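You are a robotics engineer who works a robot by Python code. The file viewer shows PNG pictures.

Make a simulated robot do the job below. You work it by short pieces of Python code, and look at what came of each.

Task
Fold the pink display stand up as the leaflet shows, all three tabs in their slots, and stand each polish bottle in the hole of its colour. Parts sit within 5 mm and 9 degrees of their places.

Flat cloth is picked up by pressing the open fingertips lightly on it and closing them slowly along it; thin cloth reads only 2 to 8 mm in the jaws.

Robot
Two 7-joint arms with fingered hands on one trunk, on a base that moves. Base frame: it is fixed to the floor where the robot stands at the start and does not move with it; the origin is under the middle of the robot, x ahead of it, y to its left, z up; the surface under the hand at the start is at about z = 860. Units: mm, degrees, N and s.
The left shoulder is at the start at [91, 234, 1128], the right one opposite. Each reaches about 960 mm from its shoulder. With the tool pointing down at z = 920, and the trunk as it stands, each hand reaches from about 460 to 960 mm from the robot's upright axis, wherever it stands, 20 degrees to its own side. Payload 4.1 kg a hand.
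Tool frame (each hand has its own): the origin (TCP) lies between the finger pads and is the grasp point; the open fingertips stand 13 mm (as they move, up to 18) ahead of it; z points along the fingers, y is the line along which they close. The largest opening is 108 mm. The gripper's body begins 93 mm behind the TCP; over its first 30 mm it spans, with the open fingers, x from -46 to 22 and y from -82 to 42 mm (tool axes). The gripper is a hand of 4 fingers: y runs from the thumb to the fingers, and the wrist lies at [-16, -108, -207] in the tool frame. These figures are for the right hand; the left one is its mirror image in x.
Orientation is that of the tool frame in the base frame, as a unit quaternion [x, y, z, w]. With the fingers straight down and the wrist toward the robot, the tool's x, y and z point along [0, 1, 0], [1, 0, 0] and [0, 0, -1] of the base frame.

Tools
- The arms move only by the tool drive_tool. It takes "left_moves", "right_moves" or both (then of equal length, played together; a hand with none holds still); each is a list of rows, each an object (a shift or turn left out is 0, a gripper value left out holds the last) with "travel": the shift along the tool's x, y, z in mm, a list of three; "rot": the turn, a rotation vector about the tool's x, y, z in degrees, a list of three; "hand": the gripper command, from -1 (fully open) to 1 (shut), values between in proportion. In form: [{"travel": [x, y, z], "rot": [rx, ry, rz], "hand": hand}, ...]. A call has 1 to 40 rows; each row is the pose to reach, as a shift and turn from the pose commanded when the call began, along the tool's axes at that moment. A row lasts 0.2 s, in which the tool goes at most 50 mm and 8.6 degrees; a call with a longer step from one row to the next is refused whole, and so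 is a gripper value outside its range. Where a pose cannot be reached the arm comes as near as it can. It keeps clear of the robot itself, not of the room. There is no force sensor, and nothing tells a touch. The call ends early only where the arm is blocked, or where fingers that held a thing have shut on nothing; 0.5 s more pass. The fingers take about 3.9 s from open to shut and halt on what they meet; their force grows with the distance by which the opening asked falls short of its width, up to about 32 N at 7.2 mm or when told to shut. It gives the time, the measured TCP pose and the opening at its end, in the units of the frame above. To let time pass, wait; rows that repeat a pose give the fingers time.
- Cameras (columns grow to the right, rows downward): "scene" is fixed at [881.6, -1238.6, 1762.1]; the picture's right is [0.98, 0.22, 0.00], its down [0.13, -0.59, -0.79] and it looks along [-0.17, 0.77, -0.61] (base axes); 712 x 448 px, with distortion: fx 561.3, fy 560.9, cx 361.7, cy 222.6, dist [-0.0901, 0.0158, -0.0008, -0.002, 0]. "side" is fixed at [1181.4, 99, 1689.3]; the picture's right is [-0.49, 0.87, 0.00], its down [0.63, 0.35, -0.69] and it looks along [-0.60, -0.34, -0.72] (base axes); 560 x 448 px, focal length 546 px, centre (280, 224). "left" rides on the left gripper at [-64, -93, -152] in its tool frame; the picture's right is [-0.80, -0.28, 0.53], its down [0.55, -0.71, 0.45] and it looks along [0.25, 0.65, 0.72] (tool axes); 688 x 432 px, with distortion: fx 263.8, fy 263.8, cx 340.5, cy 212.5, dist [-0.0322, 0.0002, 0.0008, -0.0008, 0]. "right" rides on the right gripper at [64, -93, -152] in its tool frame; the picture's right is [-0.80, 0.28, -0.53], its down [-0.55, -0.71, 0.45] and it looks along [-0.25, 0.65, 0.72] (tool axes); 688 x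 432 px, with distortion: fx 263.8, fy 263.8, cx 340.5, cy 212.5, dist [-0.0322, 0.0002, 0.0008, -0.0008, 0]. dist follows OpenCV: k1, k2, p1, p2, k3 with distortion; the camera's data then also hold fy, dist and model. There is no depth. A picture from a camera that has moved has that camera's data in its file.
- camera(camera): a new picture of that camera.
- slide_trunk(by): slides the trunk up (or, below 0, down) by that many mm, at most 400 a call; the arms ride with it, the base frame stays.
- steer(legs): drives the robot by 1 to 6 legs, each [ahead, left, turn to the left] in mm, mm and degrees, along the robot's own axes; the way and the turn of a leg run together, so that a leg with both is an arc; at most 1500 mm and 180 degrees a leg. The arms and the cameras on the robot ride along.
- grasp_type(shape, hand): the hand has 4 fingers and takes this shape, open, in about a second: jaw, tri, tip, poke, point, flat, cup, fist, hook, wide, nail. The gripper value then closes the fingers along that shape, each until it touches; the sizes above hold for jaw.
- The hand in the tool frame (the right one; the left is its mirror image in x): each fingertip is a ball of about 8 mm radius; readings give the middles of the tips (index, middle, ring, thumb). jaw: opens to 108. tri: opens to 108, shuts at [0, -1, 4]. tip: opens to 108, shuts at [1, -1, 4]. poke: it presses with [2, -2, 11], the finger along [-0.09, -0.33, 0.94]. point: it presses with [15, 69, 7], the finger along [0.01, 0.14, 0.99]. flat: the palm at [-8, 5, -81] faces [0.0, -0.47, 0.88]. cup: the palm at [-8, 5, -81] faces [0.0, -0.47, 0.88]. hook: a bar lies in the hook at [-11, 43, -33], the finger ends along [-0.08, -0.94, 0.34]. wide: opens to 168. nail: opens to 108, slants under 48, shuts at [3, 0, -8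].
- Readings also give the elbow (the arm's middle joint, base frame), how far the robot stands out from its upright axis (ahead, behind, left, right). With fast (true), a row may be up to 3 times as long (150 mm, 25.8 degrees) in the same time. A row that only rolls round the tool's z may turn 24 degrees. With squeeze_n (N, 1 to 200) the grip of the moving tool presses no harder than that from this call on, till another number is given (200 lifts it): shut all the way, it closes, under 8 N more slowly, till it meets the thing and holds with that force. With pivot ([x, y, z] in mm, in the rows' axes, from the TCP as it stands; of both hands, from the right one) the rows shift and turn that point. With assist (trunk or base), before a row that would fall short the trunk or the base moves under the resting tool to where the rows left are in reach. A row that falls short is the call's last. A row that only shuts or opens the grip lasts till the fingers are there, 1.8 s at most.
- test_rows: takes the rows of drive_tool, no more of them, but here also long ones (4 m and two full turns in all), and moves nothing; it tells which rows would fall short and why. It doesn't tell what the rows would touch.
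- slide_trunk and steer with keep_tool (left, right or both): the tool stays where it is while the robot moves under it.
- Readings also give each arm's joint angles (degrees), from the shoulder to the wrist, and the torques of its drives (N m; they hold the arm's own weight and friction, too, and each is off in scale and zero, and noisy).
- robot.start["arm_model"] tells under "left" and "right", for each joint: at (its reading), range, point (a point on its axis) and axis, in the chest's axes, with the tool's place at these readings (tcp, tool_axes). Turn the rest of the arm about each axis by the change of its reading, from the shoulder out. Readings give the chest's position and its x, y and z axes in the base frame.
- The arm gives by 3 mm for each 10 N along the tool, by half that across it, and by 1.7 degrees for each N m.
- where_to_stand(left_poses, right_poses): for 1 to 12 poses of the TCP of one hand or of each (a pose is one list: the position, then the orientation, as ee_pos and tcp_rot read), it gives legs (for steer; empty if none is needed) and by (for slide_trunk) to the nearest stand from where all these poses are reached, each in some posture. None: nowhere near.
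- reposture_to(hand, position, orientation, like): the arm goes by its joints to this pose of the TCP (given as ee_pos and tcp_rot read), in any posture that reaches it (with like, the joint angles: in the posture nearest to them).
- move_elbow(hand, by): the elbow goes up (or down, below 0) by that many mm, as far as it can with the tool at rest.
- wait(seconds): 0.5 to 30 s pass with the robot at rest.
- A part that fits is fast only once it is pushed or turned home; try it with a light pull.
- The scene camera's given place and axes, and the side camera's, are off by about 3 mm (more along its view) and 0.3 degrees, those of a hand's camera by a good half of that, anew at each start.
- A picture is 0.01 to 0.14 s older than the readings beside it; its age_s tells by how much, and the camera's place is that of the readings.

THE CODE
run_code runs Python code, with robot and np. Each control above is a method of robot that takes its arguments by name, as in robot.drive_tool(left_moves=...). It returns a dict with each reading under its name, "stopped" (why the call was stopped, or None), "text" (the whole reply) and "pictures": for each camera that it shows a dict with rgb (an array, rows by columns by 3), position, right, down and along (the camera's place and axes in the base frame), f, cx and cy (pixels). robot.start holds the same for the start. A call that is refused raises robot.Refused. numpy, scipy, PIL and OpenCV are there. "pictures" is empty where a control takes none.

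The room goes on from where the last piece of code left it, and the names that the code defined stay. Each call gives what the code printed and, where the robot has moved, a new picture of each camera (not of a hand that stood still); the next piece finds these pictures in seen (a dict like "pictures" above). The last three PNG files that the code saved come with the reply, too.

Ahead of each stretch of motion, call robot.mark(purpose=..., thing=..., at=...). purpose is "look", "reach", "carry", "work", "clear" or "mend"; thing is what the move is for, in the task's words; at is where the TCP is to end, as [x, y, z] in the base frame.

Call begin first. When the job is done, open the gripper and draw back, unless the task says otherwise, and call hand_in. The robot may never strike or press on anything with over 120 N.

Request:
begin()

```text
The code runs in /workdir/runs/start0.
clock: 0.0
left_ee_pos: [688.6, 52.7, 1093.3]
left_tcp_rot: [0.707, 0.707, -0.001, -0.002]
left_opening: 107.6
left_shape: jaw
left_fingertips: [[-9.4, 61.3, 3.4], [10.5, 60.9, 3.6], [28.2, 61.2, 0.0], [7.5, -61.5, 2.1]]
left_joint angles: [78.9, 32.8, -41.8, 102.8, 51.3, -109.1, 66.7]
left_joint torques: [27.86, 6.91, 10.02, -0.73, -1.42, 0.38, 0.03]
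left_elbow: [464.9, 326.8, 1104.9]
right_ee_pos: [521.1, -429.6, 1130.5]
right_tcp_rot: [0.707, 0.707, 0.0, -0.001]
right_opening: 107.9
right_shape: jaw
right_fingertips: [[9.1, 61.0, 4.3], [-9.9, 62.4, 4.3], [-27.4, 61.6, -0.2], [-7.1, -61.0, 1.5]]
right_joint angles: [11.4, 126.2, 2.2, 123.9, 104.0, -51.4, 41.5]
right_joint torques: [8.85, 16.71, 7.74, -5.67, -1.24, 0.67, 0.22]
right_elbow: [82.0, -545.2, 1343.6]
trunk travel left (down, up): [-618.0, 322.0]
robot x, y, heading: [2.6, -2.5, -0.2]
stands out: [770.0, 289.0, 399.0, 633.0]
chest position: [4.7, -0.7, 1110.3]
chest axes: [[1.0, 0.0, -0.0036], [0.0, 1.0, 0.0014], [0.0036, -0.0014, 1.0]]
at 0 s; pictures: scene, right, left, side
```

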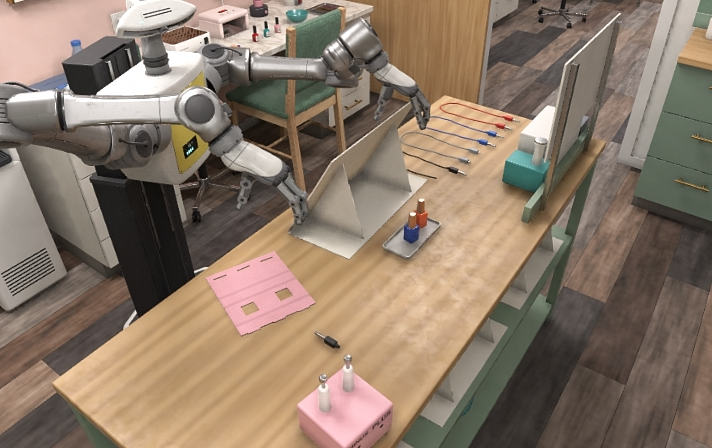

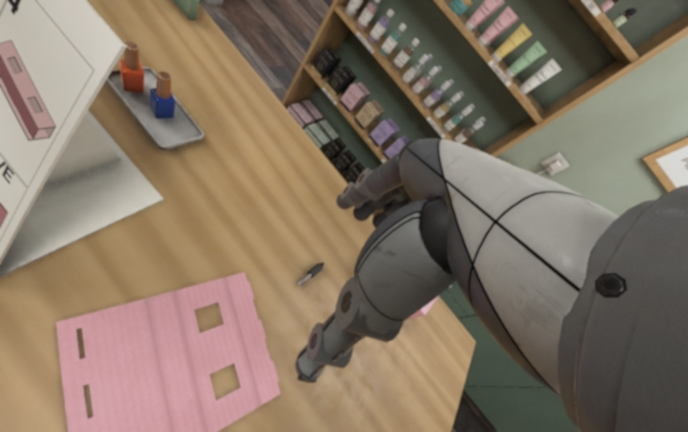

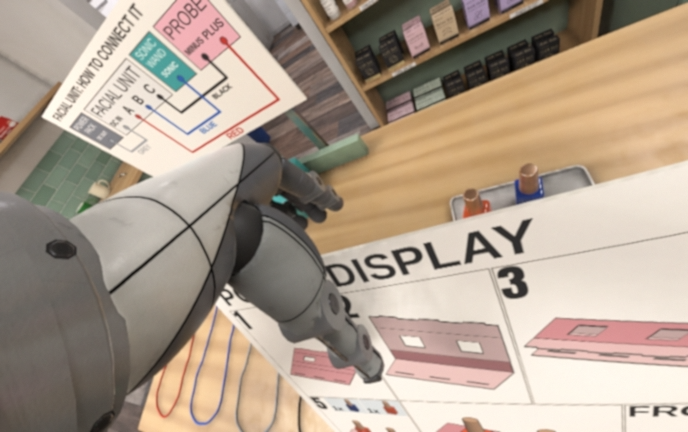

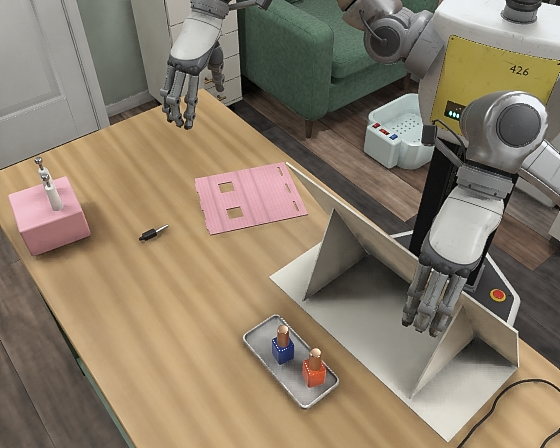

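```python
import cv2, numpy as np
from PIL import Image
from scipy.spatial.transform import Rotation as R
S=robot.start
print(S.keys())
for k,p in S['pictures'].items():
    print(k,{a:(b if a!='rgb' else b.shape) for a,b in p.items()})
def save(img,name,s=2,box=None):
    if box is not None:
        x0,y0,x1,y1=box; img=img[y0:y1,x0:x1]
    img=cv2.resize(img,None,fx=s,fy=s,interpolation=cv2.INTER_CUBIC)
    Image.fromarray(img).save(name)
P=S['pictures']
save(P['left']['rgb'],'a.png',3,(200,140,688,432))
save(P['right']['rgb'],'b.png',4,(30,240,330,432))
save(P['side']['rgb'],'c.png',8,(180,145,320,245))
print(S['arm_model'])
```

```text
dict_keys(['stopped', 'text', 'clock', 'left_ee_pos', 'left_tcp_rot', 'left_opening', 'left_shape', 'left_fingertips', 'left_joint angles', 'left_joint torques', 'left_elbow', 'right_ee_pos', 'right_tcp_rot', 'right_opening', 'right_shape', 'right_fingertips', 'right_joint angles', 'right_joint torques', 'right_elbow', 'trunk travel left (down, up)', 'robot x, y, heading', 'stands out', 'chest position', 'chest axes', 'pictures', 'arm_model'])
scene {'position': array([  881.6, -1238.6,  1762.1]), 'right': array([0.9754, 0.2204, 0.    ]), 'down': array([ 0.1339, -0.5927, -0.7942]), 'along': array([-0.175 ,  0.7747, -0.6076]), 'f': 561.3, 'cx': 361.7, 'cy': 222.6, 'fy': 560.9, 'dist': array([-0.0901,  0.0158, -0.0008, -0.002 ,  0.    ]), 'model': 'radial', 'age_s': 0.043, 'rgb': (448, 712, 3)}
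right {'position': array([ 428.6, -366.5, 1282.2]), 'right': array([ 0.2842, -0.7985,  0.5307]), 'down': array([-0.7065, -0.5487, -0.447 ]), 'along': array([ 0.6481, -0.2479, -0.72  ]), 'f': 263.8, 'cx': 340.5, 'cy': 212.5, 'fy': 263.8, 'dist': array([-0.0322,  0.0002,  0.0008, -0.0008,  0.    ]), 'model': 'radial', 'age_s': 0.043, 'rgb': (432, 688, 3)}
left {'position': array([ 596.9,  -11.9, 1244.2]), 'right': array([-0.284 , -0.7964, -0.534 ]), 'down': array([-0.706 ,  0.5506, -0.4455]), 'along': array([ 0.6489,  0.2505, -0.7186]), 'f': 263.8, 'cx': 340.5, 'cy': 212.5, 'fy': 263.8, 'dist': array([-0.0322,  0.0002,  0.0008, -0.0008,  0.    ]), 'model': 'radial', 'age_s': 0.02, 'rgb': (432, 688, 3)}
side {'position': array([1181.4,   99. , 1689.3]), 'right': array([-0.4896,  0.872 ,  0.    ]), 'down': array([ 0.6288,  0.3531, -0.6928]), 'along': array([-0.6041, -0.3392, -0.7211]), 'f': 546.5, 'cx': 280.0, 'cy': 224.0, 'age_s': 0.023, 'rgb': (448, 560, 3)}
{'left': {'at': [78.94, 32.78, -41.77, 102.84, 51.35, -109.07, 66.7], 'range': [[-66.0, 170.0], [-23.0, 147.0], [-147.0, 147.0], [2.0, 144.0], [-164.0, 164.0], [-115.0, 115.0], [-172.0, 172.0]], 'point': [[66.0, 167.2, 0.3], [87.2, 235.7, 17.1], [195.9, 271.4, 6.3], [459.3, 329.0, -3.8], [501.1, 241.2, 48.2], [570.9, 72.4, 194.1], [604.3, 72.3, 150.3]], 'axis': [[0.0011, -0.9558, -0.2942], [0.1884, -0.2887, 0.9387], [-0.9457, -0.3112, 0.0941], [0.0721, -0.483, -0.8726], [-0.099, 0.8671, -0.4881], [-0.73, -0.3966, -0.5566], [-0.6068, 0.0015, 0.7949]], 'slides': [False, False, False, False, False, False, False], 'tcp': [680.4, 55.8, -12.2], 'tool_axes': [[0.0, 1.0, -0.0018], [1.0, 0.0, 0.0062], [0.0062, -0.0018, -1.0]]}, 'right': {'at': [11.45, 126.25, 2.16, 123.9, 104.02, -51.38, 41.52], 'range': [[-66.0, 170.0], [-23.0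, 147.0], [-147.0, 147.0], [2.0, 144.0], [-164.0, 164.0], [-115.0, 115.0], [-172.0, 172.0]], 'point': [[66.0, -164.1, 0.8], [70.3, -237.5, 1.3], [62.6, -330.3, 68.6], [75.3, -544.2, 232.7], [179.8, -509.2, 236.9], [403.5, -441.7, 231.3], [436.9, -441.8, 187.6]], 'axis': [[-0.0011, -0.9549, 0.2969], [-0.9794, -0.0589, -0.1931], [-0.0669, -0.8075, 0.586], [-0.2273, 0.5842, 0.7791], [0.8437, 0.5177, -0.1421], [0.5269, -0.748, 0.4036], [0.6067, -0.0014, -0.7949]], 'slides': [False, False, False, False, False, False, False], 'tcp': [513.0, -425.9, 25.0], 'tool_axes': [[0.0, 1.0, -0.0018], [1.0, 0.0, 0.0062], [0.0062, -0.0018, -1.0]]}}
at 0 s; pictures: a.png, b.png, c.png
```

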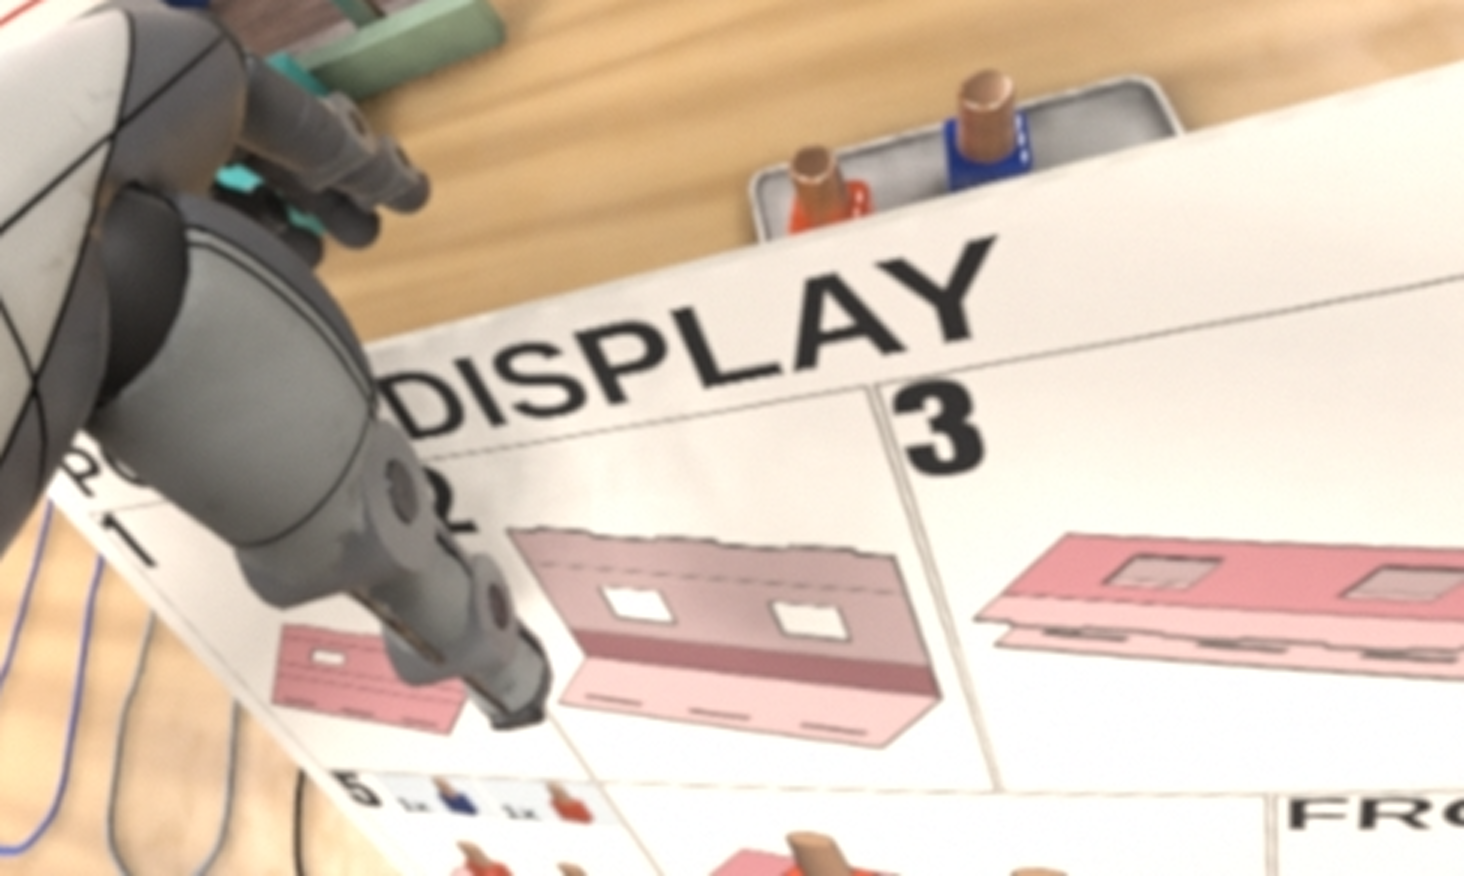

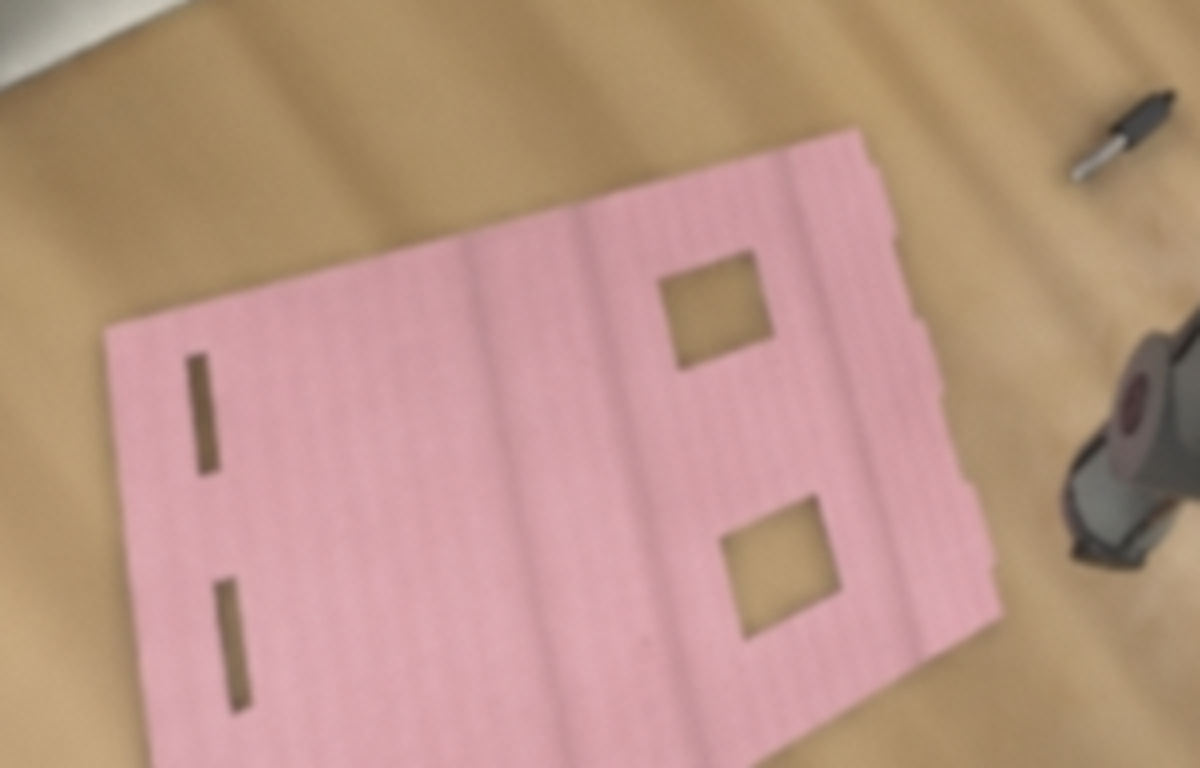

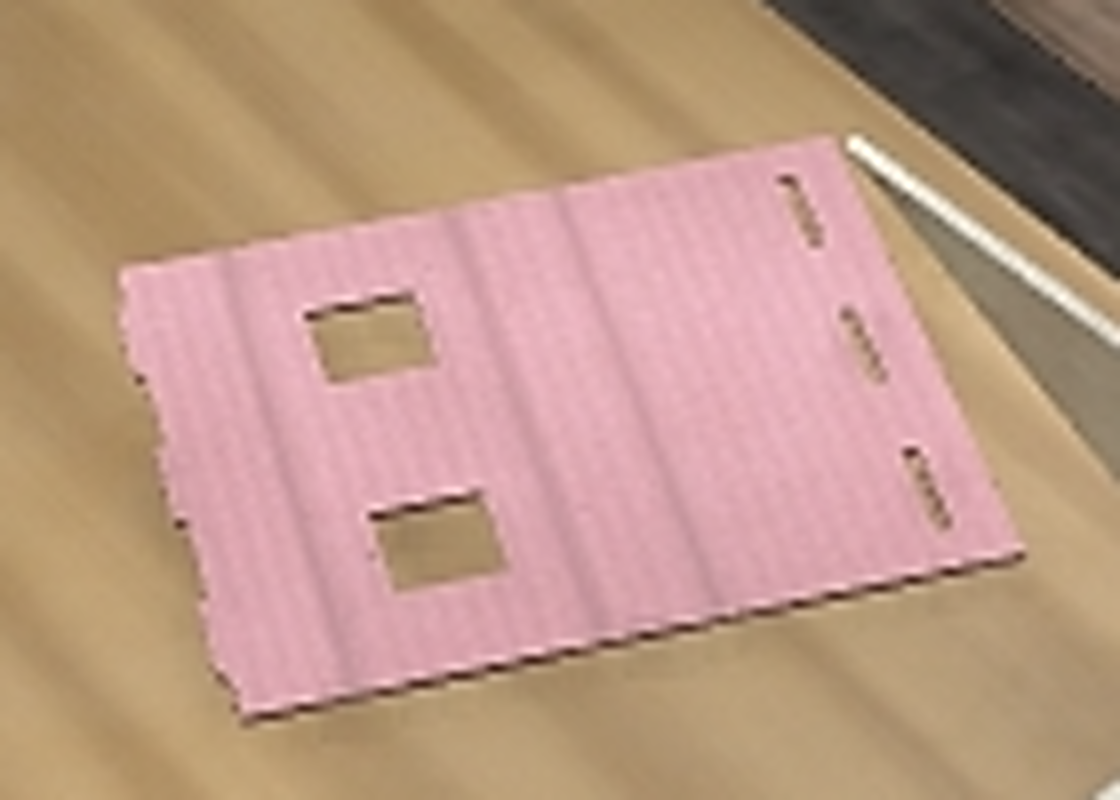

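```python
np.set_printoptions(precision=2,suppress=True,linewidth=160)
def KD(p):
    K=np.array([[p['f'],0,p['cx']],[0,p.get('fy',p['f']),p['cy']],[0,0,1.]])
    D=np.array(p.get('dist',np.zeros(5)),float)
    return K,D
def CR(p): return np.array([p['right'],p['down'],p['along']],float)
def ray(p,u,v):
    K,D=KD(p)
    n=cv2.undistortPointsIter(np.array([[[u,v]]],float),K,D,None,None,(3,50,1e-9))[0,0]
    d=CR(p).T@np.array([n[0],n[1],1.]); return np.array(p['position'],float),d/np.linalg.norm(d)
def onz(p,u,v,z):
    o,d=ray(p,u,v); return o+d*(z-o[2])/d[2]
def proj(p,X):
    X=np.atleast_2d(np.array(X,float)); K,D=KD(p)
    c=(X-np.array(p['position']))@CR(p).T
    return cv2.projectPoints(c,np.zeros(3),np.zeros(3),K,D)[0][:,0]
def tri(obs):
    A=np.zeros((3,3));b=np.zeros(3);rs=[]
    for p,u,v in obs:
        o,d=ray(p,u,v);M=np.eye(3)-np.outer(d,d);A+=M;b+=M@o;rs.append((M,o))
    X=np.linalg.solve(A,b); return X,np.array([np.linalg.norm(M@(X-o)) for M,o in rs])
def un(x,y,s,x0,y0): return (x0+(x+.5)/s-.5,y0+(y+.5)/s-.5)
save(P['scene']['rgb'],'a.png',9,(195,240,325,345))
save(P['scene']['rgb'],'b.png',5,(270,90,460,275))
save(P['right']['rgb'],'c.png',4,(0,0,240,280))
```

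```text
at 0 s; pictures: a.png, b.png, c.png
```

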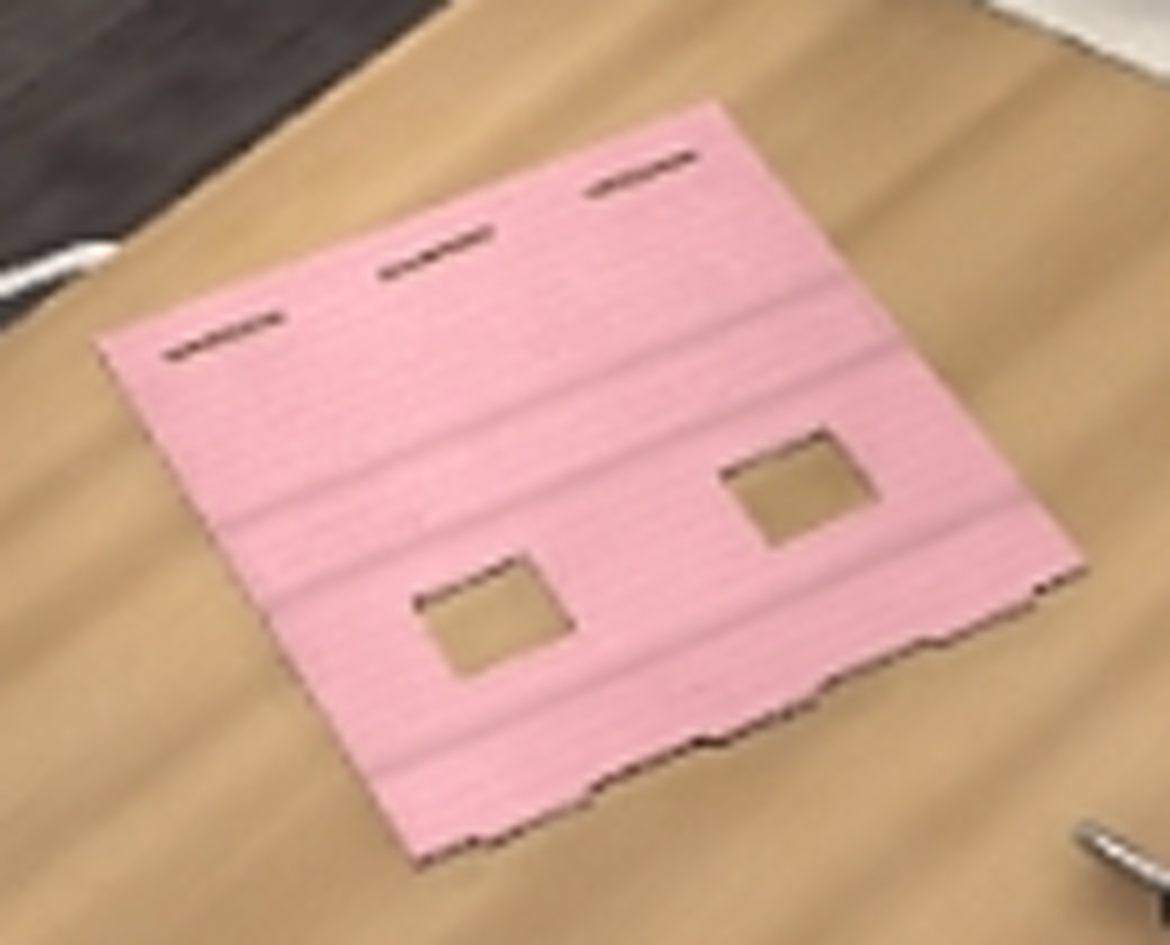

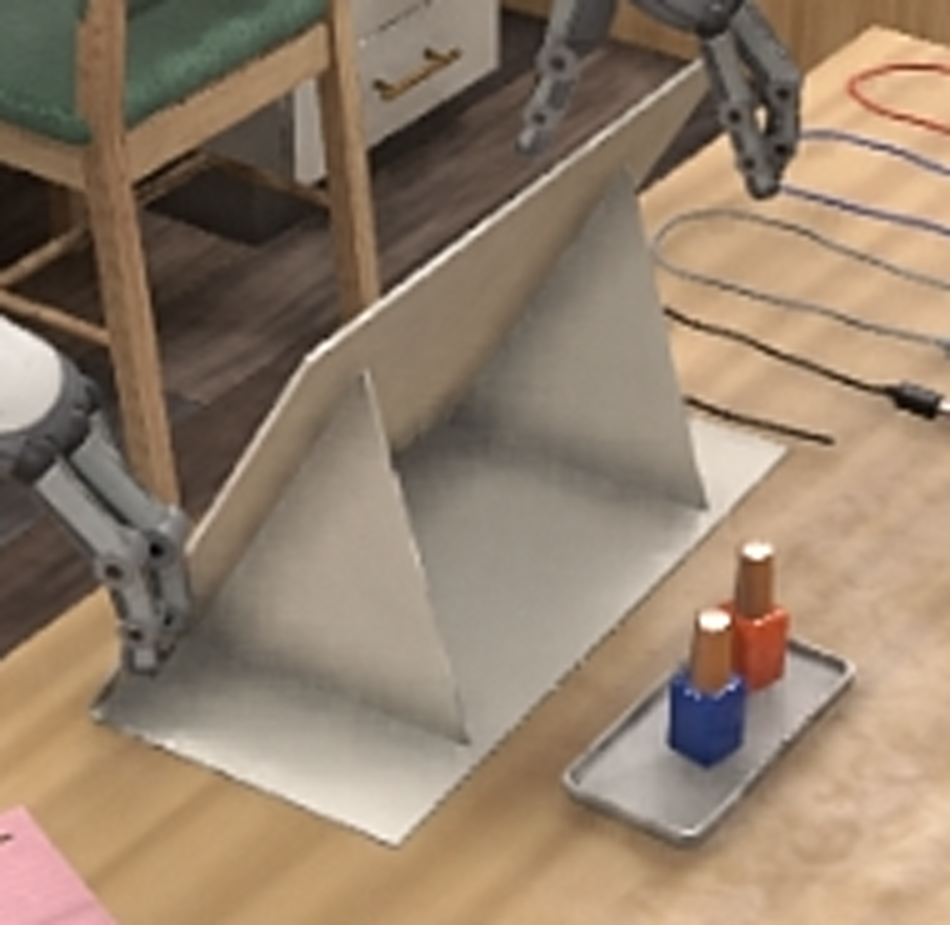

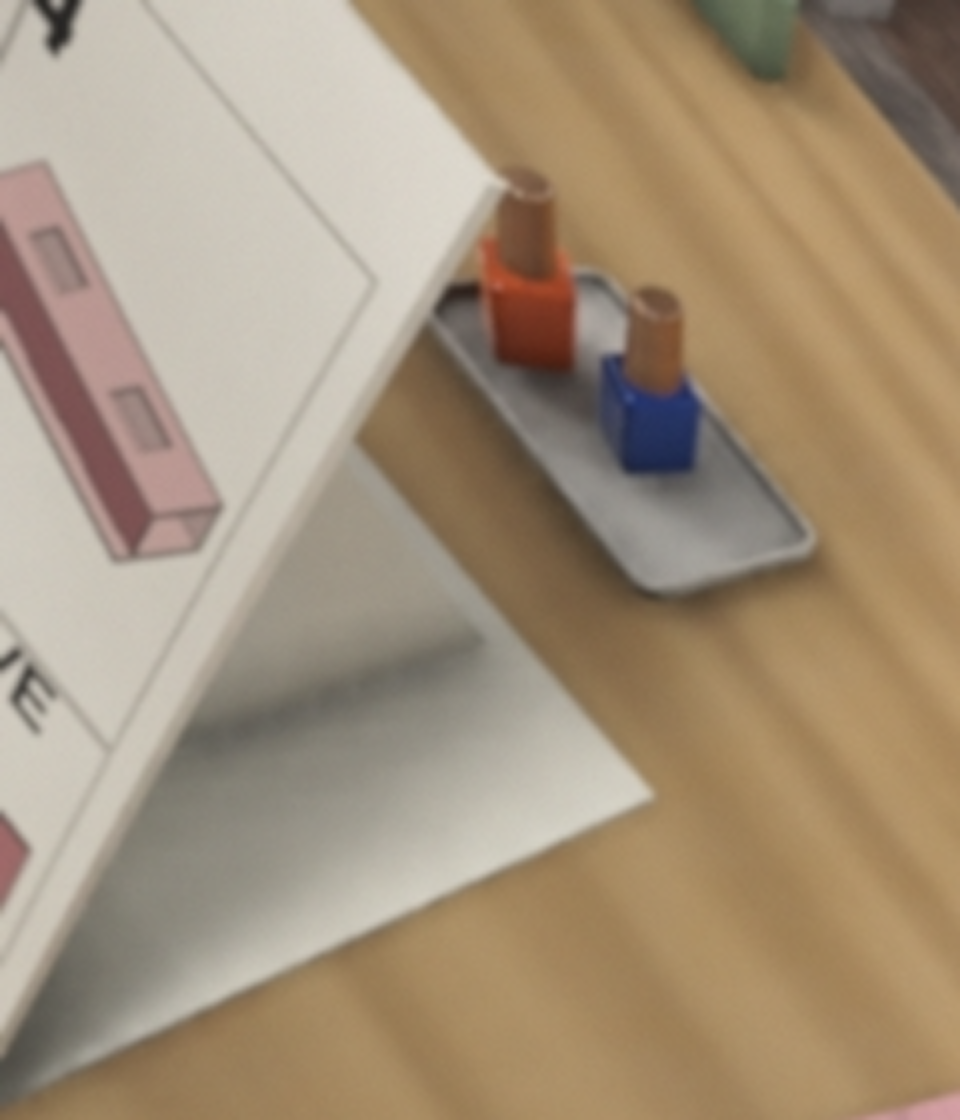

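```python
sc=lambda x,y:(P['scene'],)+un(x,y,9,195,240)
sd=lambda x,y:(P['side'],)+un(x,y,8,180,145)
rr=lambda x,y:(P['right'],)+un(x,y,4,30,240)
pts={
'baseL':[sc(714,97),sd(1024,549),rr(105,329)],
'baseR':[sc(97,340),sd(831,131)],
'tabL':[sc(1087,564),sd(246,714),rr(858,127)],
'tabR':[sc(418,860),sd(120,272),rr(1003,614)],
'c1L':[sc(845,272),sd(718,606),rr(464,235)],
'c1R':[sc(217,530),sd(558,187)],
'c2L':[sc(905,345),sd(600,636),rr(578,204)],
'c2R':[sc(268,612),sd(447,209)],
'c3L':[sc(1025,494),sd(350,692),rr(785,148)],
'c3R':[sc(370,778),sd(222,252),rr(921,664)],
'hL1':[sc(826,427),sd(506,570),rr(658,279)],
'hL2':[sc(881,497),sd(397,596),rr(753,249)],
'hL3':[sc(771,549),sd(367,513),rr(775,336)],
'hL4':[sc(718,471),sd(481,488),rr(680,371)],
'hR1':[sc(524,551),sd(439,364),rr(720,540)],
'hR2':[sc(577,629),sd(331,386),rr(817,494)],
'hR3':[sc(461,680),sd(304,314),rr(842,590)],
'hR4':[sc(411,598),sd(413,291),rr(746,641)],
}
X={}
for k,o in pts.items():
    X[k],e=tri(o); print(k,X[k],e,[onz(*a,862)[:2] for a in o])
sc2=lambda x,y:(P['scene'],)+un(x,y,5,270,90)
r2=lambda x,y:(P['right'],)+un(x,y,4,0,0)
print('leaf top R',tri([sc2(310,357),r2(500,183),(P['side'],286,163)]))
print('leaf base back R',tri([sc2(395,845),r2(655,796),(P['side'],270,276)]))
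print('leaf base front R',onz(*sc2(95,715),860))
print('leaf base back L',onz(*sc2(790,450),860),onz(P['side'],448,441,860))
print('leaf top L',tri([sc2(712,55),(P['side'],518,333)]))
print('blue top',tri([sc2(714,620),r2(657,301),(P['side'],283,328)]))
print('red top',tri([sc2(757,551),r2(526,183),(P['side'],316,352)]))
for uv in [(53,381),(150,311),(250,238),(440,97),(603,140),(500,295),(400,443),(110,445)]: print(uv,onz(P['scene'],*uv,860))
print('plug',onz(P['scene'],316,332,865),onz(P['scene'],340,347,865))
print('pinkbox',onz(P['side'],90,237,860),onz(P['side'],30,255,860))
```

```text
baseL [ 435.21 -252.52  865.27] [1.05 0.66 0.69] [array([ 434.73, -249.69]), array([ 431.47, -254.43]), array([ 434.75, -251.13])]
baseR [ 310.8  -381.6   865.89] [1.66 1.66] [array([ 310.23, -379.26]), array([ 304.31, -384.18])]
tabL [ 586.42 -399.65  864.52] [1.31 1.13 1.36] [array([ 586.  , -399.08]), array([ 583.23, -401.81]), array([ 588.17, -398.72])]
tabR [ 461.44 -528.21  864.28] [0.61 0.8  0.56] [array([ 460.87, -527.07]), array([ 458.41, -530.53]), array([ 461.84, -528.55])]
c1L [ 494.04 -311.96  865.79] [1.32 1.21 1.81] [array([ 493.03, -309.94]), array([ 489.97, -315.14]), array([ 494.79, -309.63])]
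c1R [ 370.36 -438.8   865.17] [1.3 1.3] [array([ 370.01, -436.96]), array([ 365.45, -441.12])]
c2L [ 517.56 -333.96  864.39] [1.3  1.32 1.81] [array([ 517.31, -333.34]), array([ 514.63, -336.63]), array([ 518.13, -331.95])]
c2R [ 394.05 -461.86  864.77] [1.38 1.38] [array([ 394.06, -460.46]), array([ 389.54, -464.02])]
c3L [ 565.68 -380.57  864.85] [1.29 0.44 1.45] [array([ 563.83, -378.96]), array([ 563.59, -382.71]), array([ 567.55, -379.51])]
c3R [ 440.21 -507.28  864.51] [0.86 0.87 0.74] [array([ 439.93, -505.7 ]), array([ 437.03, -510.08]), array([ 439.87, -507.46])]
hL1 [ 508.19 -368.77  864.46] [0.55 0.8  1.13] [array([ 507.14, -367.11]), array([ 506.02, -371.07]), array([ 508.71, -367.64])]
hL2 [ 530.04 -389.66  864.13] [0.57 0.16 0.62] [array([ 528.8 , -388.08]), array([ 528.37, -391.09]), array([ 530.99, -389.32])]
hL3 [ 508.52 -412.69  864.21] [0.76 1.01 1.34] [array([ 507.84, -411.69]), array([ 506.02, -415.23]), array([ 509.09, -411.59])]
hL4 [ 486.52 -390.79  865.4 ] [0.75 0.81 0.83] [array([ 485.6 , -388.48]), array([ 482.78, -393.59]), array([ 487.01, -390.15])]
hR1 [ 449.11 -428.5   864.65] [0.17 0.18 0.09] [array([ 448.  , -426.28]), array([ 446.52, -430.3 ]), array([ 449.26, -428.8 ])]
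hR2 [ 471.25 -449.98  864.2 ] [0.36 0.43 0.25] [array([ 470.51, -448.47]), array([ 468.8 , -451.58]), array([ 471.65, -450.24])]
hR3 [ 449.97 -472.43  864.2 ] [0.32 0.68 0.76] [array([ 449.14, -470.94]), array([ 447.61, -474.78]), array([ 449.99, -472.2 ])]
hR4 [ 428.07 -450.61  865.49] [0.39 0.41 0.25] [array([ 426.7, -447.9]), array([ 424.34, -453.24]), array([ 428.06, -451.06])]
leaf top R (array([ 585.27, -224.54, 1124.85]), array([0.11, 0.09, 0.17]))
leaf base back R (array([ 622.38, -238.49,  864.01]), array([1.96, 1.07, 2.04]))
leaf base front R [ 446.73 -171.68  860.  ]
leaf base back L [765.27 157.9  860.  ] [761.06 156.5  860.  ]
leaf top L (array([ 704.06,  175.62, 1097.45]), array([0.62, 0.62]))
blue top (array([ 758.39, -132.97,  946.52]), array([2.11, 1.8 , 1.18]))
red top (array([770.84, -68.32, 945.53]), array([2.11, 1.58, 1.09]))
(53, 381) [ 140.91 -726.69  860.  ]
(150, 311) [ 235.38 -507.09  860.  ]
(250, 238) [ 357.25 -214.84  860.  ]
(440, 97) [738.32 738.05 860.  ]
(603, 140) [1312.52  535.55  860.  ]
(500, 295) [ 989.33 -284.1   860.  ]
(400, 443) [ 829.27 -698.63  860.  ]
(110, 445) [ 329.65 -822.53  860.  ]
plug [ 613.09 -485.55  865.  ] [ 672.43 -513.65  865.  ]
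pinkbox [ 710.38 -613.8   860.  ] [ 805.73 -684.14  860.  ]
at 0 s; pictures: none, as the robot has not moved
```

```python
from scipy.spatial.transform import Slerp
from scipy.interpolate import CubicSpline, PchipInterpolator
ang=np.radians(-44.15)
U=np.array([np.cos(ang),np.sin(ang),0]);V=np.array([-np.sin(ang),np.cos(ang),0]);Z=np.array([0,0,1.])
O=(X['baseL']+X['baseR'])/2;O[2]=861.5
def W(s,t,h): return O+s*U+t*V+h*Z
def B(p): d=np.array(p)-O; return np.stack([d@U,d@V,d@Z],-1)
for k in X: print(k,B(X[k]))
R0=R.from_matrix(np.array([[0,1,0],[1,0,0],[0,0,-1.]]).T)
def ori(yaw,pitch=0,roll=0):
    # pitch>0: fingers swing forward (wrist sinks); about tool x. roll: about tool y
    return R.from_euler('z',yaw,degrees=True)*R0*R.from_euler('x',-pitch,degrees=True)*R.from_euler('y',roll,degrees=True)
print(ori(0,30).as_matrix().T)
last=dict(S)
def meas(h,r=None):
    r=r or last
    return np.array(r[h+'_ee_pos'],float),R.from_quat(r[h+'_tcp_rot'])
CAMT={}
for h in('left','right'):
    p,q=meas(h);c=P[h]
    CAMT[h]=(q.inv().apply(c['position']-p),q.inv().apply(CR(c)))
    print(h,CAMT[h])
def vcam(h,p,q):
    c=dict(P[h]);c['position']=p+q.apply(CAMT[h][0]);c['right'],c['down'],c['along']=q.apply(CAMT[h][1]);return c
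LT=np.array([585.3,-224.5,1124.9]);LB=np.array([446.7,-171.7,864]);LD=np.array([0.336,0.942,0])*420
mask=np.zeros((432,688),np.uint8)
cv2.fillPoly(mask,[np.array([(0,190),(70,212),(240,140),(275,145),(345,200),(320,225),(320,260),(385,360),(375,385),(280,340),(225,290),(110,432),(0,432)])],1)
g=np.array([LB+a*LD+b*(LT-LB) for a in np.linspace(0,1,15) for b in np.linspace(0,.85,10)])
res=[]
for x in(400,440,480,520):
  for y in(-50,0,50,100,150):
    for z in(1060,1110,1160):
      for yaw in(-20,-10,0,10):
        c=vcam('left',np.array([x,y,z]),ori(yaw));uv=proj(c,g)
        ok=(uv[:,0]>0)&(uv[:,0]<687)&(uv[:,1]>0)&(uv[:,1]<431)
        vis=ok.copy();vis[ok]=mask[uv[ok,1].astype(int),uv[ok,0].astype(int)]==0
        res.append((vis.mean(),x,y,z,yaw,cv2.contourArea(cv2.convexHull(uv.astype(np.float32)))**.5))
res.sort(reverse=True)
for r in res[:25]:print(np.array(r))
```

```text
baseL [-0.32 89.64  3.77]
baseR [  0.32 -89.64   4.39]
tabL [210.65  89.39   3.02]
tabR [210.53 -89.91   2.78]
c1L [83.3  87.96  4.29]
c1R [ 82.9  -89.19   3.67]
c2L [115.5   88.56   2.89]
c2R [115.96 -89.23   3.27]
c3L [182.49  88.64   3.35]
c3R [180.71 -89.67   3.01]
hL1 [133.01  57.06   2.96]
hL2 [163.24  57.29   2.63]
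hL3 [163.85  25.77   2.71]
hL4 [132.8   26.16   3.9 ]
hR1 [132.23 -26.95   3.15]
hR2 [163.07 -26.94   2.7 ]
hR3 [163.44 -57.87   2.7 ]
hR4 [132.53 -57.46   3.99]
[[ 0.    1.    0.  ]
 [ 0.87  0.    0.5 ]
 [ 0.5   0.   -0.87]]
left (array([ -64.39,  -92.34, -150.6 ]), array([[-0.8 , -0.28,  0.53],
       [ 0.55, -0.7 ,  0.45],
       [ 0.25,  0.65,  0.72]]))
right (array([  63.31,  -92.71, -151.48]), array([[-0.8 ,  0.28, -0.53],
       [-0.55, -0.71,  0.45],
       [-0.25,  0.65,  0.72]]))
[   0.99  400.    100.   1160.     10.    235.75]
[   0.98  440.    150.   1160.      0.    244.82]
[   0.97  440.    100.   1160.     10.    250.21]
[   0.97  400.    150.   1160.      0.    229.64]
[   0.96  520.    150.   1160.    -10.    256.1 ]
[   0.95  480.    150.   1160.    -10.    239.43]
[   0.95  520.    150.   1160.    -20.    236.75]
[   0.95  440.    150.   1160.    -10.    224.35]
[   0.95  400.    150.   1160.     10.    254.33]
[   0.94  480.    100.   1160.      0.    246.43]
[   0.94  400.    150.   1160.    -10.    210.8 ]
[   0.93  480.    150.   1160.    -20.    222.14]
[   0.93  440.    100.   1160.      0.    231.23]
[   0.93  400.    100.   1160.      0.    217.51]
[   0.93  400.    100.   1110.     10.    267.7 ]
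[   0.93  400.     50.   1160.     10.    217.57]
[   0.92  480.    150.   1160.      0.    261.63]
[   0.92  440.    150.   1110.      0.    278.16]
[   0.92  440.     50.   1160.     10.    229.73]
[   0.91  480.    100.   1160.     10.    266.01]
[   0.91  400.    150.   1110.      0.    258.37]
[   0.91  440.    150.   1160.    -20.    208.91]
[   0.91  440.    100.   1110.     10.    287.29]
[   0.9   480.     50.   1160.     10.    242.95]
[   0.89  520.    100.   1160.    -10.    246.43]
at 0 s; pictures: none, as the robot has not moved
```

```python
CMD={h:meas(h) for h in('left','right')}
HAND={'left':-1.,'right':-1.}
def path(h,wps,v=38,w=7,n=None,ease=True,start=None):
    """wps: list of (pos,rot[,hand]); smooth path through them -> list of absolute (pos,rot,hand)"""
    p0,q0=start or CMD[h]
    ps=[p0];qs=[q0];hs=[HAND[h]]
    for a in wps:
        ps.append(np.array(a[0],float));qs.append(a[1] if a[1] is not None else qs[-1]);hs.append(a[2] if len(a)>2 and a[2] is not None else hs[-1])
    d=[max(np.linalg.norm(ps[i+1]-ps[i])/v,np.degrees((qs[i].inv()*qs[i+1]).magnitude())/w,abs(hs[i+1]-hs[i])/0.11,1e-3) for i in range(len(wps))]
    T=np.r_[0,np.cumsum(d)]
    fp=PchipInterpolator(T,np.array(ps));fq=Slerp(T,R.concatenate(qs))
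    N=n or int(np.ceil(T[-1]+(1.6 if ease else 0)))
    sp=np.ones(N)
    if ease and N>=4: sp[0]=.5;sp[1]=.9;sp[-1]=.3;sp[-2]=.7
    tt=np.clip(np.cumsum(sp)/sp.sum()*T[-1],0,T[-1])
    return [(fp(t),fq(t),float(np.interp(t,T,hs))) for t in tt]
def rows(h,ab,base=None):
    p0,q0=base or CMD[h]
    return [{'travel':[float(x) for x in q0.inv().apply(p-p0)],'rot':[float(x) for x in (q0.inv()*q).as_rotvec(degrees=True)],'hand':float(np.clip(g,-1,1))} for p,q,g in ab]
def upd(r):
    for k,v in r.items():
        if k!='pictures': last[k]=v
def tips(h,r=None):
    r=r or last;p,q=meas(h,r);return p+q.apply(np.array(r[h+'_fingertips']))
def rep(hs=('left','right')):
    print('clock',last['clock'],'stopped',last['stopped'])
    for h in hs:
        p,q=meas(h);print(h,'pos',p,'B',B(p),'err',B(p)-B(CMD[h][0]),'rot err',(CMD[h][1].inv()*q).as_rotvec(degrees=True),'open',last[h+'_opening'])
        print('  tipsB',B(tips(h)).round(1).tolist());print('  tipsT',last[h+'_fingertips']);print('  q',last[h+'_joint angles'],'tau',last[h+'_joint torques'],'elbow',last[h+'_elbow'])
def go(left=None,right=None,test=False,**kw):
    a={}
    if left is not None:a['left_moves']=rows('left',left)
    if right is not None:a['right_moves']=rows('right',right)
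    if test:
        r=robot.test_rows(**a);print(r['text']);return r
    r=robot.drive_tool(**a,**kw);upd(r)
    for h,ab in(('left',left),('right',right)):
        if ab is not None:
            CMD[h]=(ab[-1][0],ab[-1][1]);HAND[h]=ab[-1][2]
    rep([h for h,ab in(('left',left),('right',right)) if ab is not None])
    if r['stopped']:
        print(r['text'])
        for h,ab in(('left',left),('right',right)):
            if ab is not None: CMD[h]=meas(h)
    return r
YB=-44.15
pl=path('left',[([672,56,1160],ori(0)),([600,66,1172],ori(2)),([470,85,1160],ori(7))])
go(left=pl,test=True)
pose=lambda p,q:[float(x) for x in np.r_[p,q.as_quat()]]
Lp=[pose(W(195,0,12),ori(YB)),pose(W(125,0,75),ori(YB,55)),pose(W(50,0,25),ori(YB)),pose(W(195,0,12),ori(YB,-20))]
Rp=[pose(W(45,-190,0),ori(YB+90,-12))]
print(robot.where_to_stand(left_poses=Lp,right_poses=Rp)['text'])
```

```text
every row is in reach
left fingertips at the last pose, as now bent (base frame): [[530.0, 85.0, 1157.0], [528.0, 104.0, 1157.0], [526.0, 122.0, 1161.0], [407.0, 86.0, 1158.0]]
legs: [[0.0, -150.0, 0.0], [0.0, 0.0, -15.0]]
by: 0.0
at 0 s; pictures: scene, side
```

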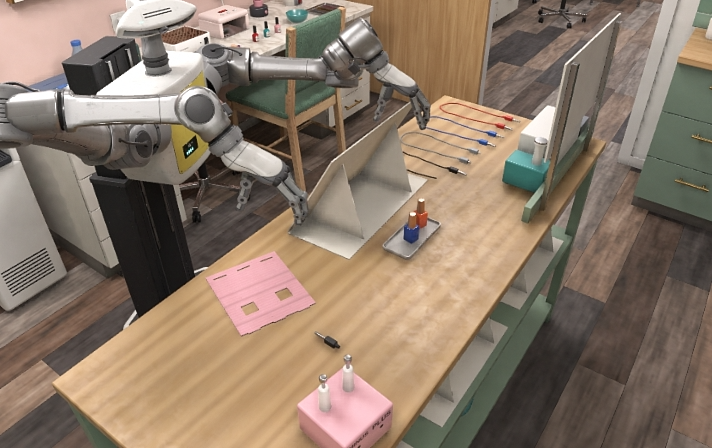

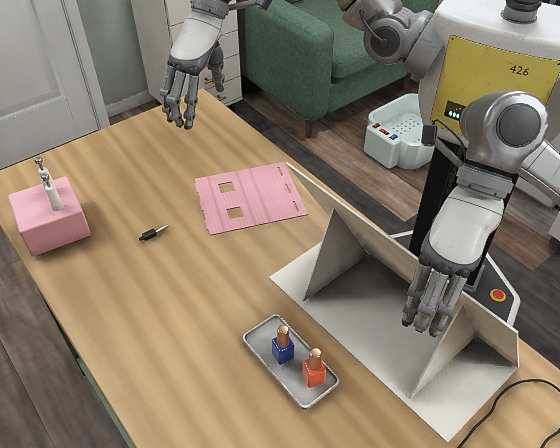

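```python
robot.mark(purpose='look',thing='leaflet',at=[470,85,1160])
r=go(left=pl)
def cam(c): return robot.camera(camera=c)['pictures'][c]
cl=cam('left');CL0=cl
def warp(p,o,a,b,wa,wb,s):
    aa,bb=np.meshgrid(np.arange(int(wa*s))/s,np.arange(int(wb*s))/s)
    Xw=o+aa.reshape(-1,1)*a+bb.reshape(-1,1)*b
    c=(Xw-p['position'])@CR(p).T;x=c[:,0]/c[:,2];y=c[:,1]/c[:,2];K,D=KD(p);r2=x*x+y*y
    k=1+D[0]*r2+D[1]*r2**2
    xd=x*k+2*D[2]*x*y+D[3]*(r2+2*x*x);yd=y*k+D[2]*(r2+2*y*y)+2*D[3]*x*y
    mx=(K[0,0]*xd+K[0,2]).reshape(aa.shape).astype(np.float32);my=(K[1,1]*yd+K[1,2]).reshape(aa.shape).astype(np.float32)
    return cv2.remap(p['rgb'],mx,my,cv2.INTER_CUBIC)
dn=(LB-LT)/np.linalg.norm(LB-LT)
Image.fromarray(warp(cl,LT+LD*1.03-dn*10,-LD/420,dn,445,320,3)).save('a.png')
```

```text
clock 3.0 stopped None
left pos [ 469.    85.8 1160.3] B [-211.73  355.92  298.8 ] err [-1.27 -0.12  0.3 ] rot err [-0.31 -0.18  0.19] open 107.8
  tipsB [[-165.8, 397.6, 295.8], [-180.5, 410.6, 295.1], [-195.1, 421.2, 299.0], [-256.3, 312.9, 296.3]]
  tipsT [[-9.4, 61.3, 3.4], [10.2, 62.1, 4.0], [28.2, 61.2, 0.0], [7.5, -61.5, 2.1]]
  q [111.5, 61.9, -62.4, 139.4, 94.0, -99.3, 108.5] tau [18.56, 2.18, 8.41, -6.9, -1.75, -0.33, -0.07] elbow [357.5, 432.0, 1328.3]
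at 3 s; pictures: scene, left, side, a.png
```

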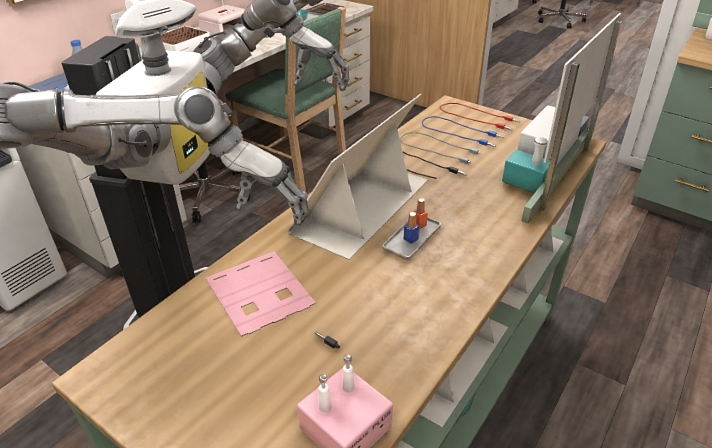

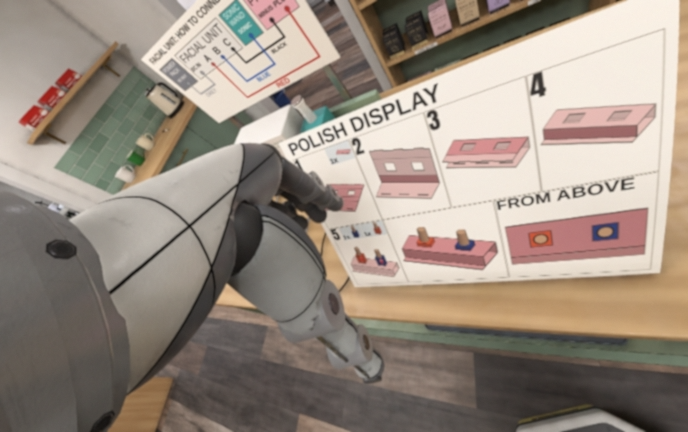

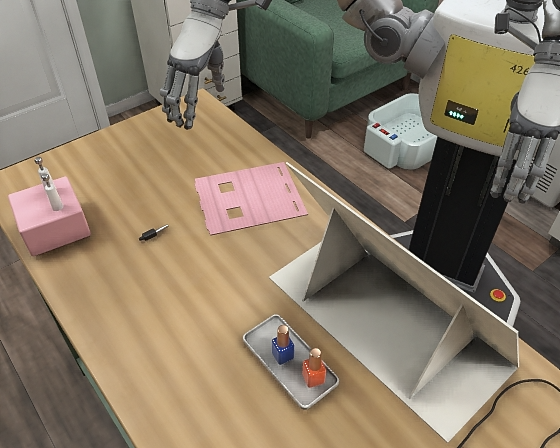

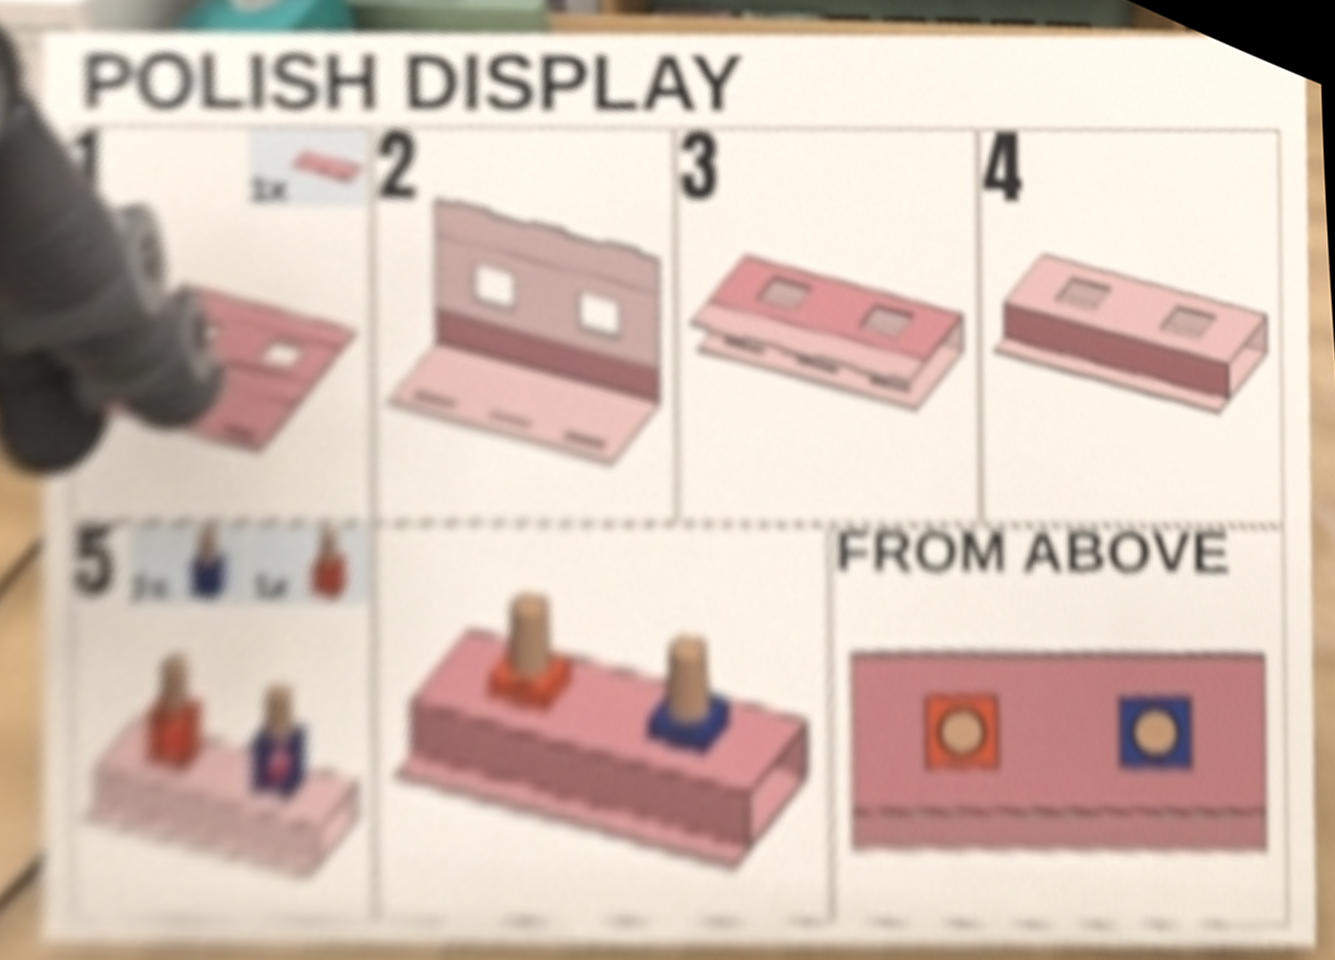

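```python
def camavg(c,n=6):
    ps=[cam(c) for i in range(n)];p=dict(ps[-1]);p['rgb']=np.mean([q['rgb'] for q in ps],0).round().astype(np.uint8);return p
cl=camavg('left',4);cr=camavg('right',4)
def crop(img,box,s):
    x0,y0,x1,y1=box;return cv2.resize(img[y0:y1,x0:x1],None,fx=s,fy=s,interpolation=cv2.INTER_CUBIC)
def gam(i,g=.6): return (255*(i/255.)**g).astype(np.uint8)
a=np.vstack([np.hstack([crop(cl['rgb'],(320,320,400,395),8),crop(cr['rgb'],(280,320,360,395),8)]),np.hstack([crop(cl['rgb'],(275,155,355,230),8),crop(cr['rgb'],(325,155,405,230),8)])])
Image.fromarray(gam(a)).save('a.png')
cs=camavg('side',3);cc=camavg('scene',3)
a=np.hstack([crop(cs['rgb'],(150,45,235,135),8),crop(cc['rgb'],(230,150,320,240),8)])
Image.fromarray(gam(a)).save('b.png')
save(cs['rgb'],'c.png',5,(370,180,560,360))
for z in (150,250,350): print(z,[onz(cs,*uv,z)[:2] for uv in[(520,298),(516,328),(500,265),(392,235),(412,231)]],[onz(cl,*uv,z)[:2] for uv in[(522,420),(588,405),(645,430)]])
print(robot.camera(camera='side')['text'])
```

```text
150 [array([-205.01,  271.95]), array([-74.43, 287.7 ]), array([-319.96,  175.31]), array([-267.3 , -222.21]), array([-324.85, -162.6 ])] [array([275.16,  95.85]), array([274.19, -92.39]), array([ 193.86, -184.88])]
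250 [array([-114.94,  260.71]), array([  7.16, 275.44]), array([-222.42,  170.35]), array([-173.19, -201.34]), array([-227. , -145.6])] [array([284.38,  88.65]), array([283.49, -83.37]), array([ 210.08, -167.89])]
350 [array([-24.87, 249.48]), array([ 88.74, 263.18]), array([-124.89,  165.39]), array([ -79.07, -180.48]), array([-129.15, -128.61])] [array([293.59,  81.45]), array([292.78, -74.35]), array([ 226.3, -150.9])]
taken
at 3 s; pictures: a.png, b.png, c.png
```

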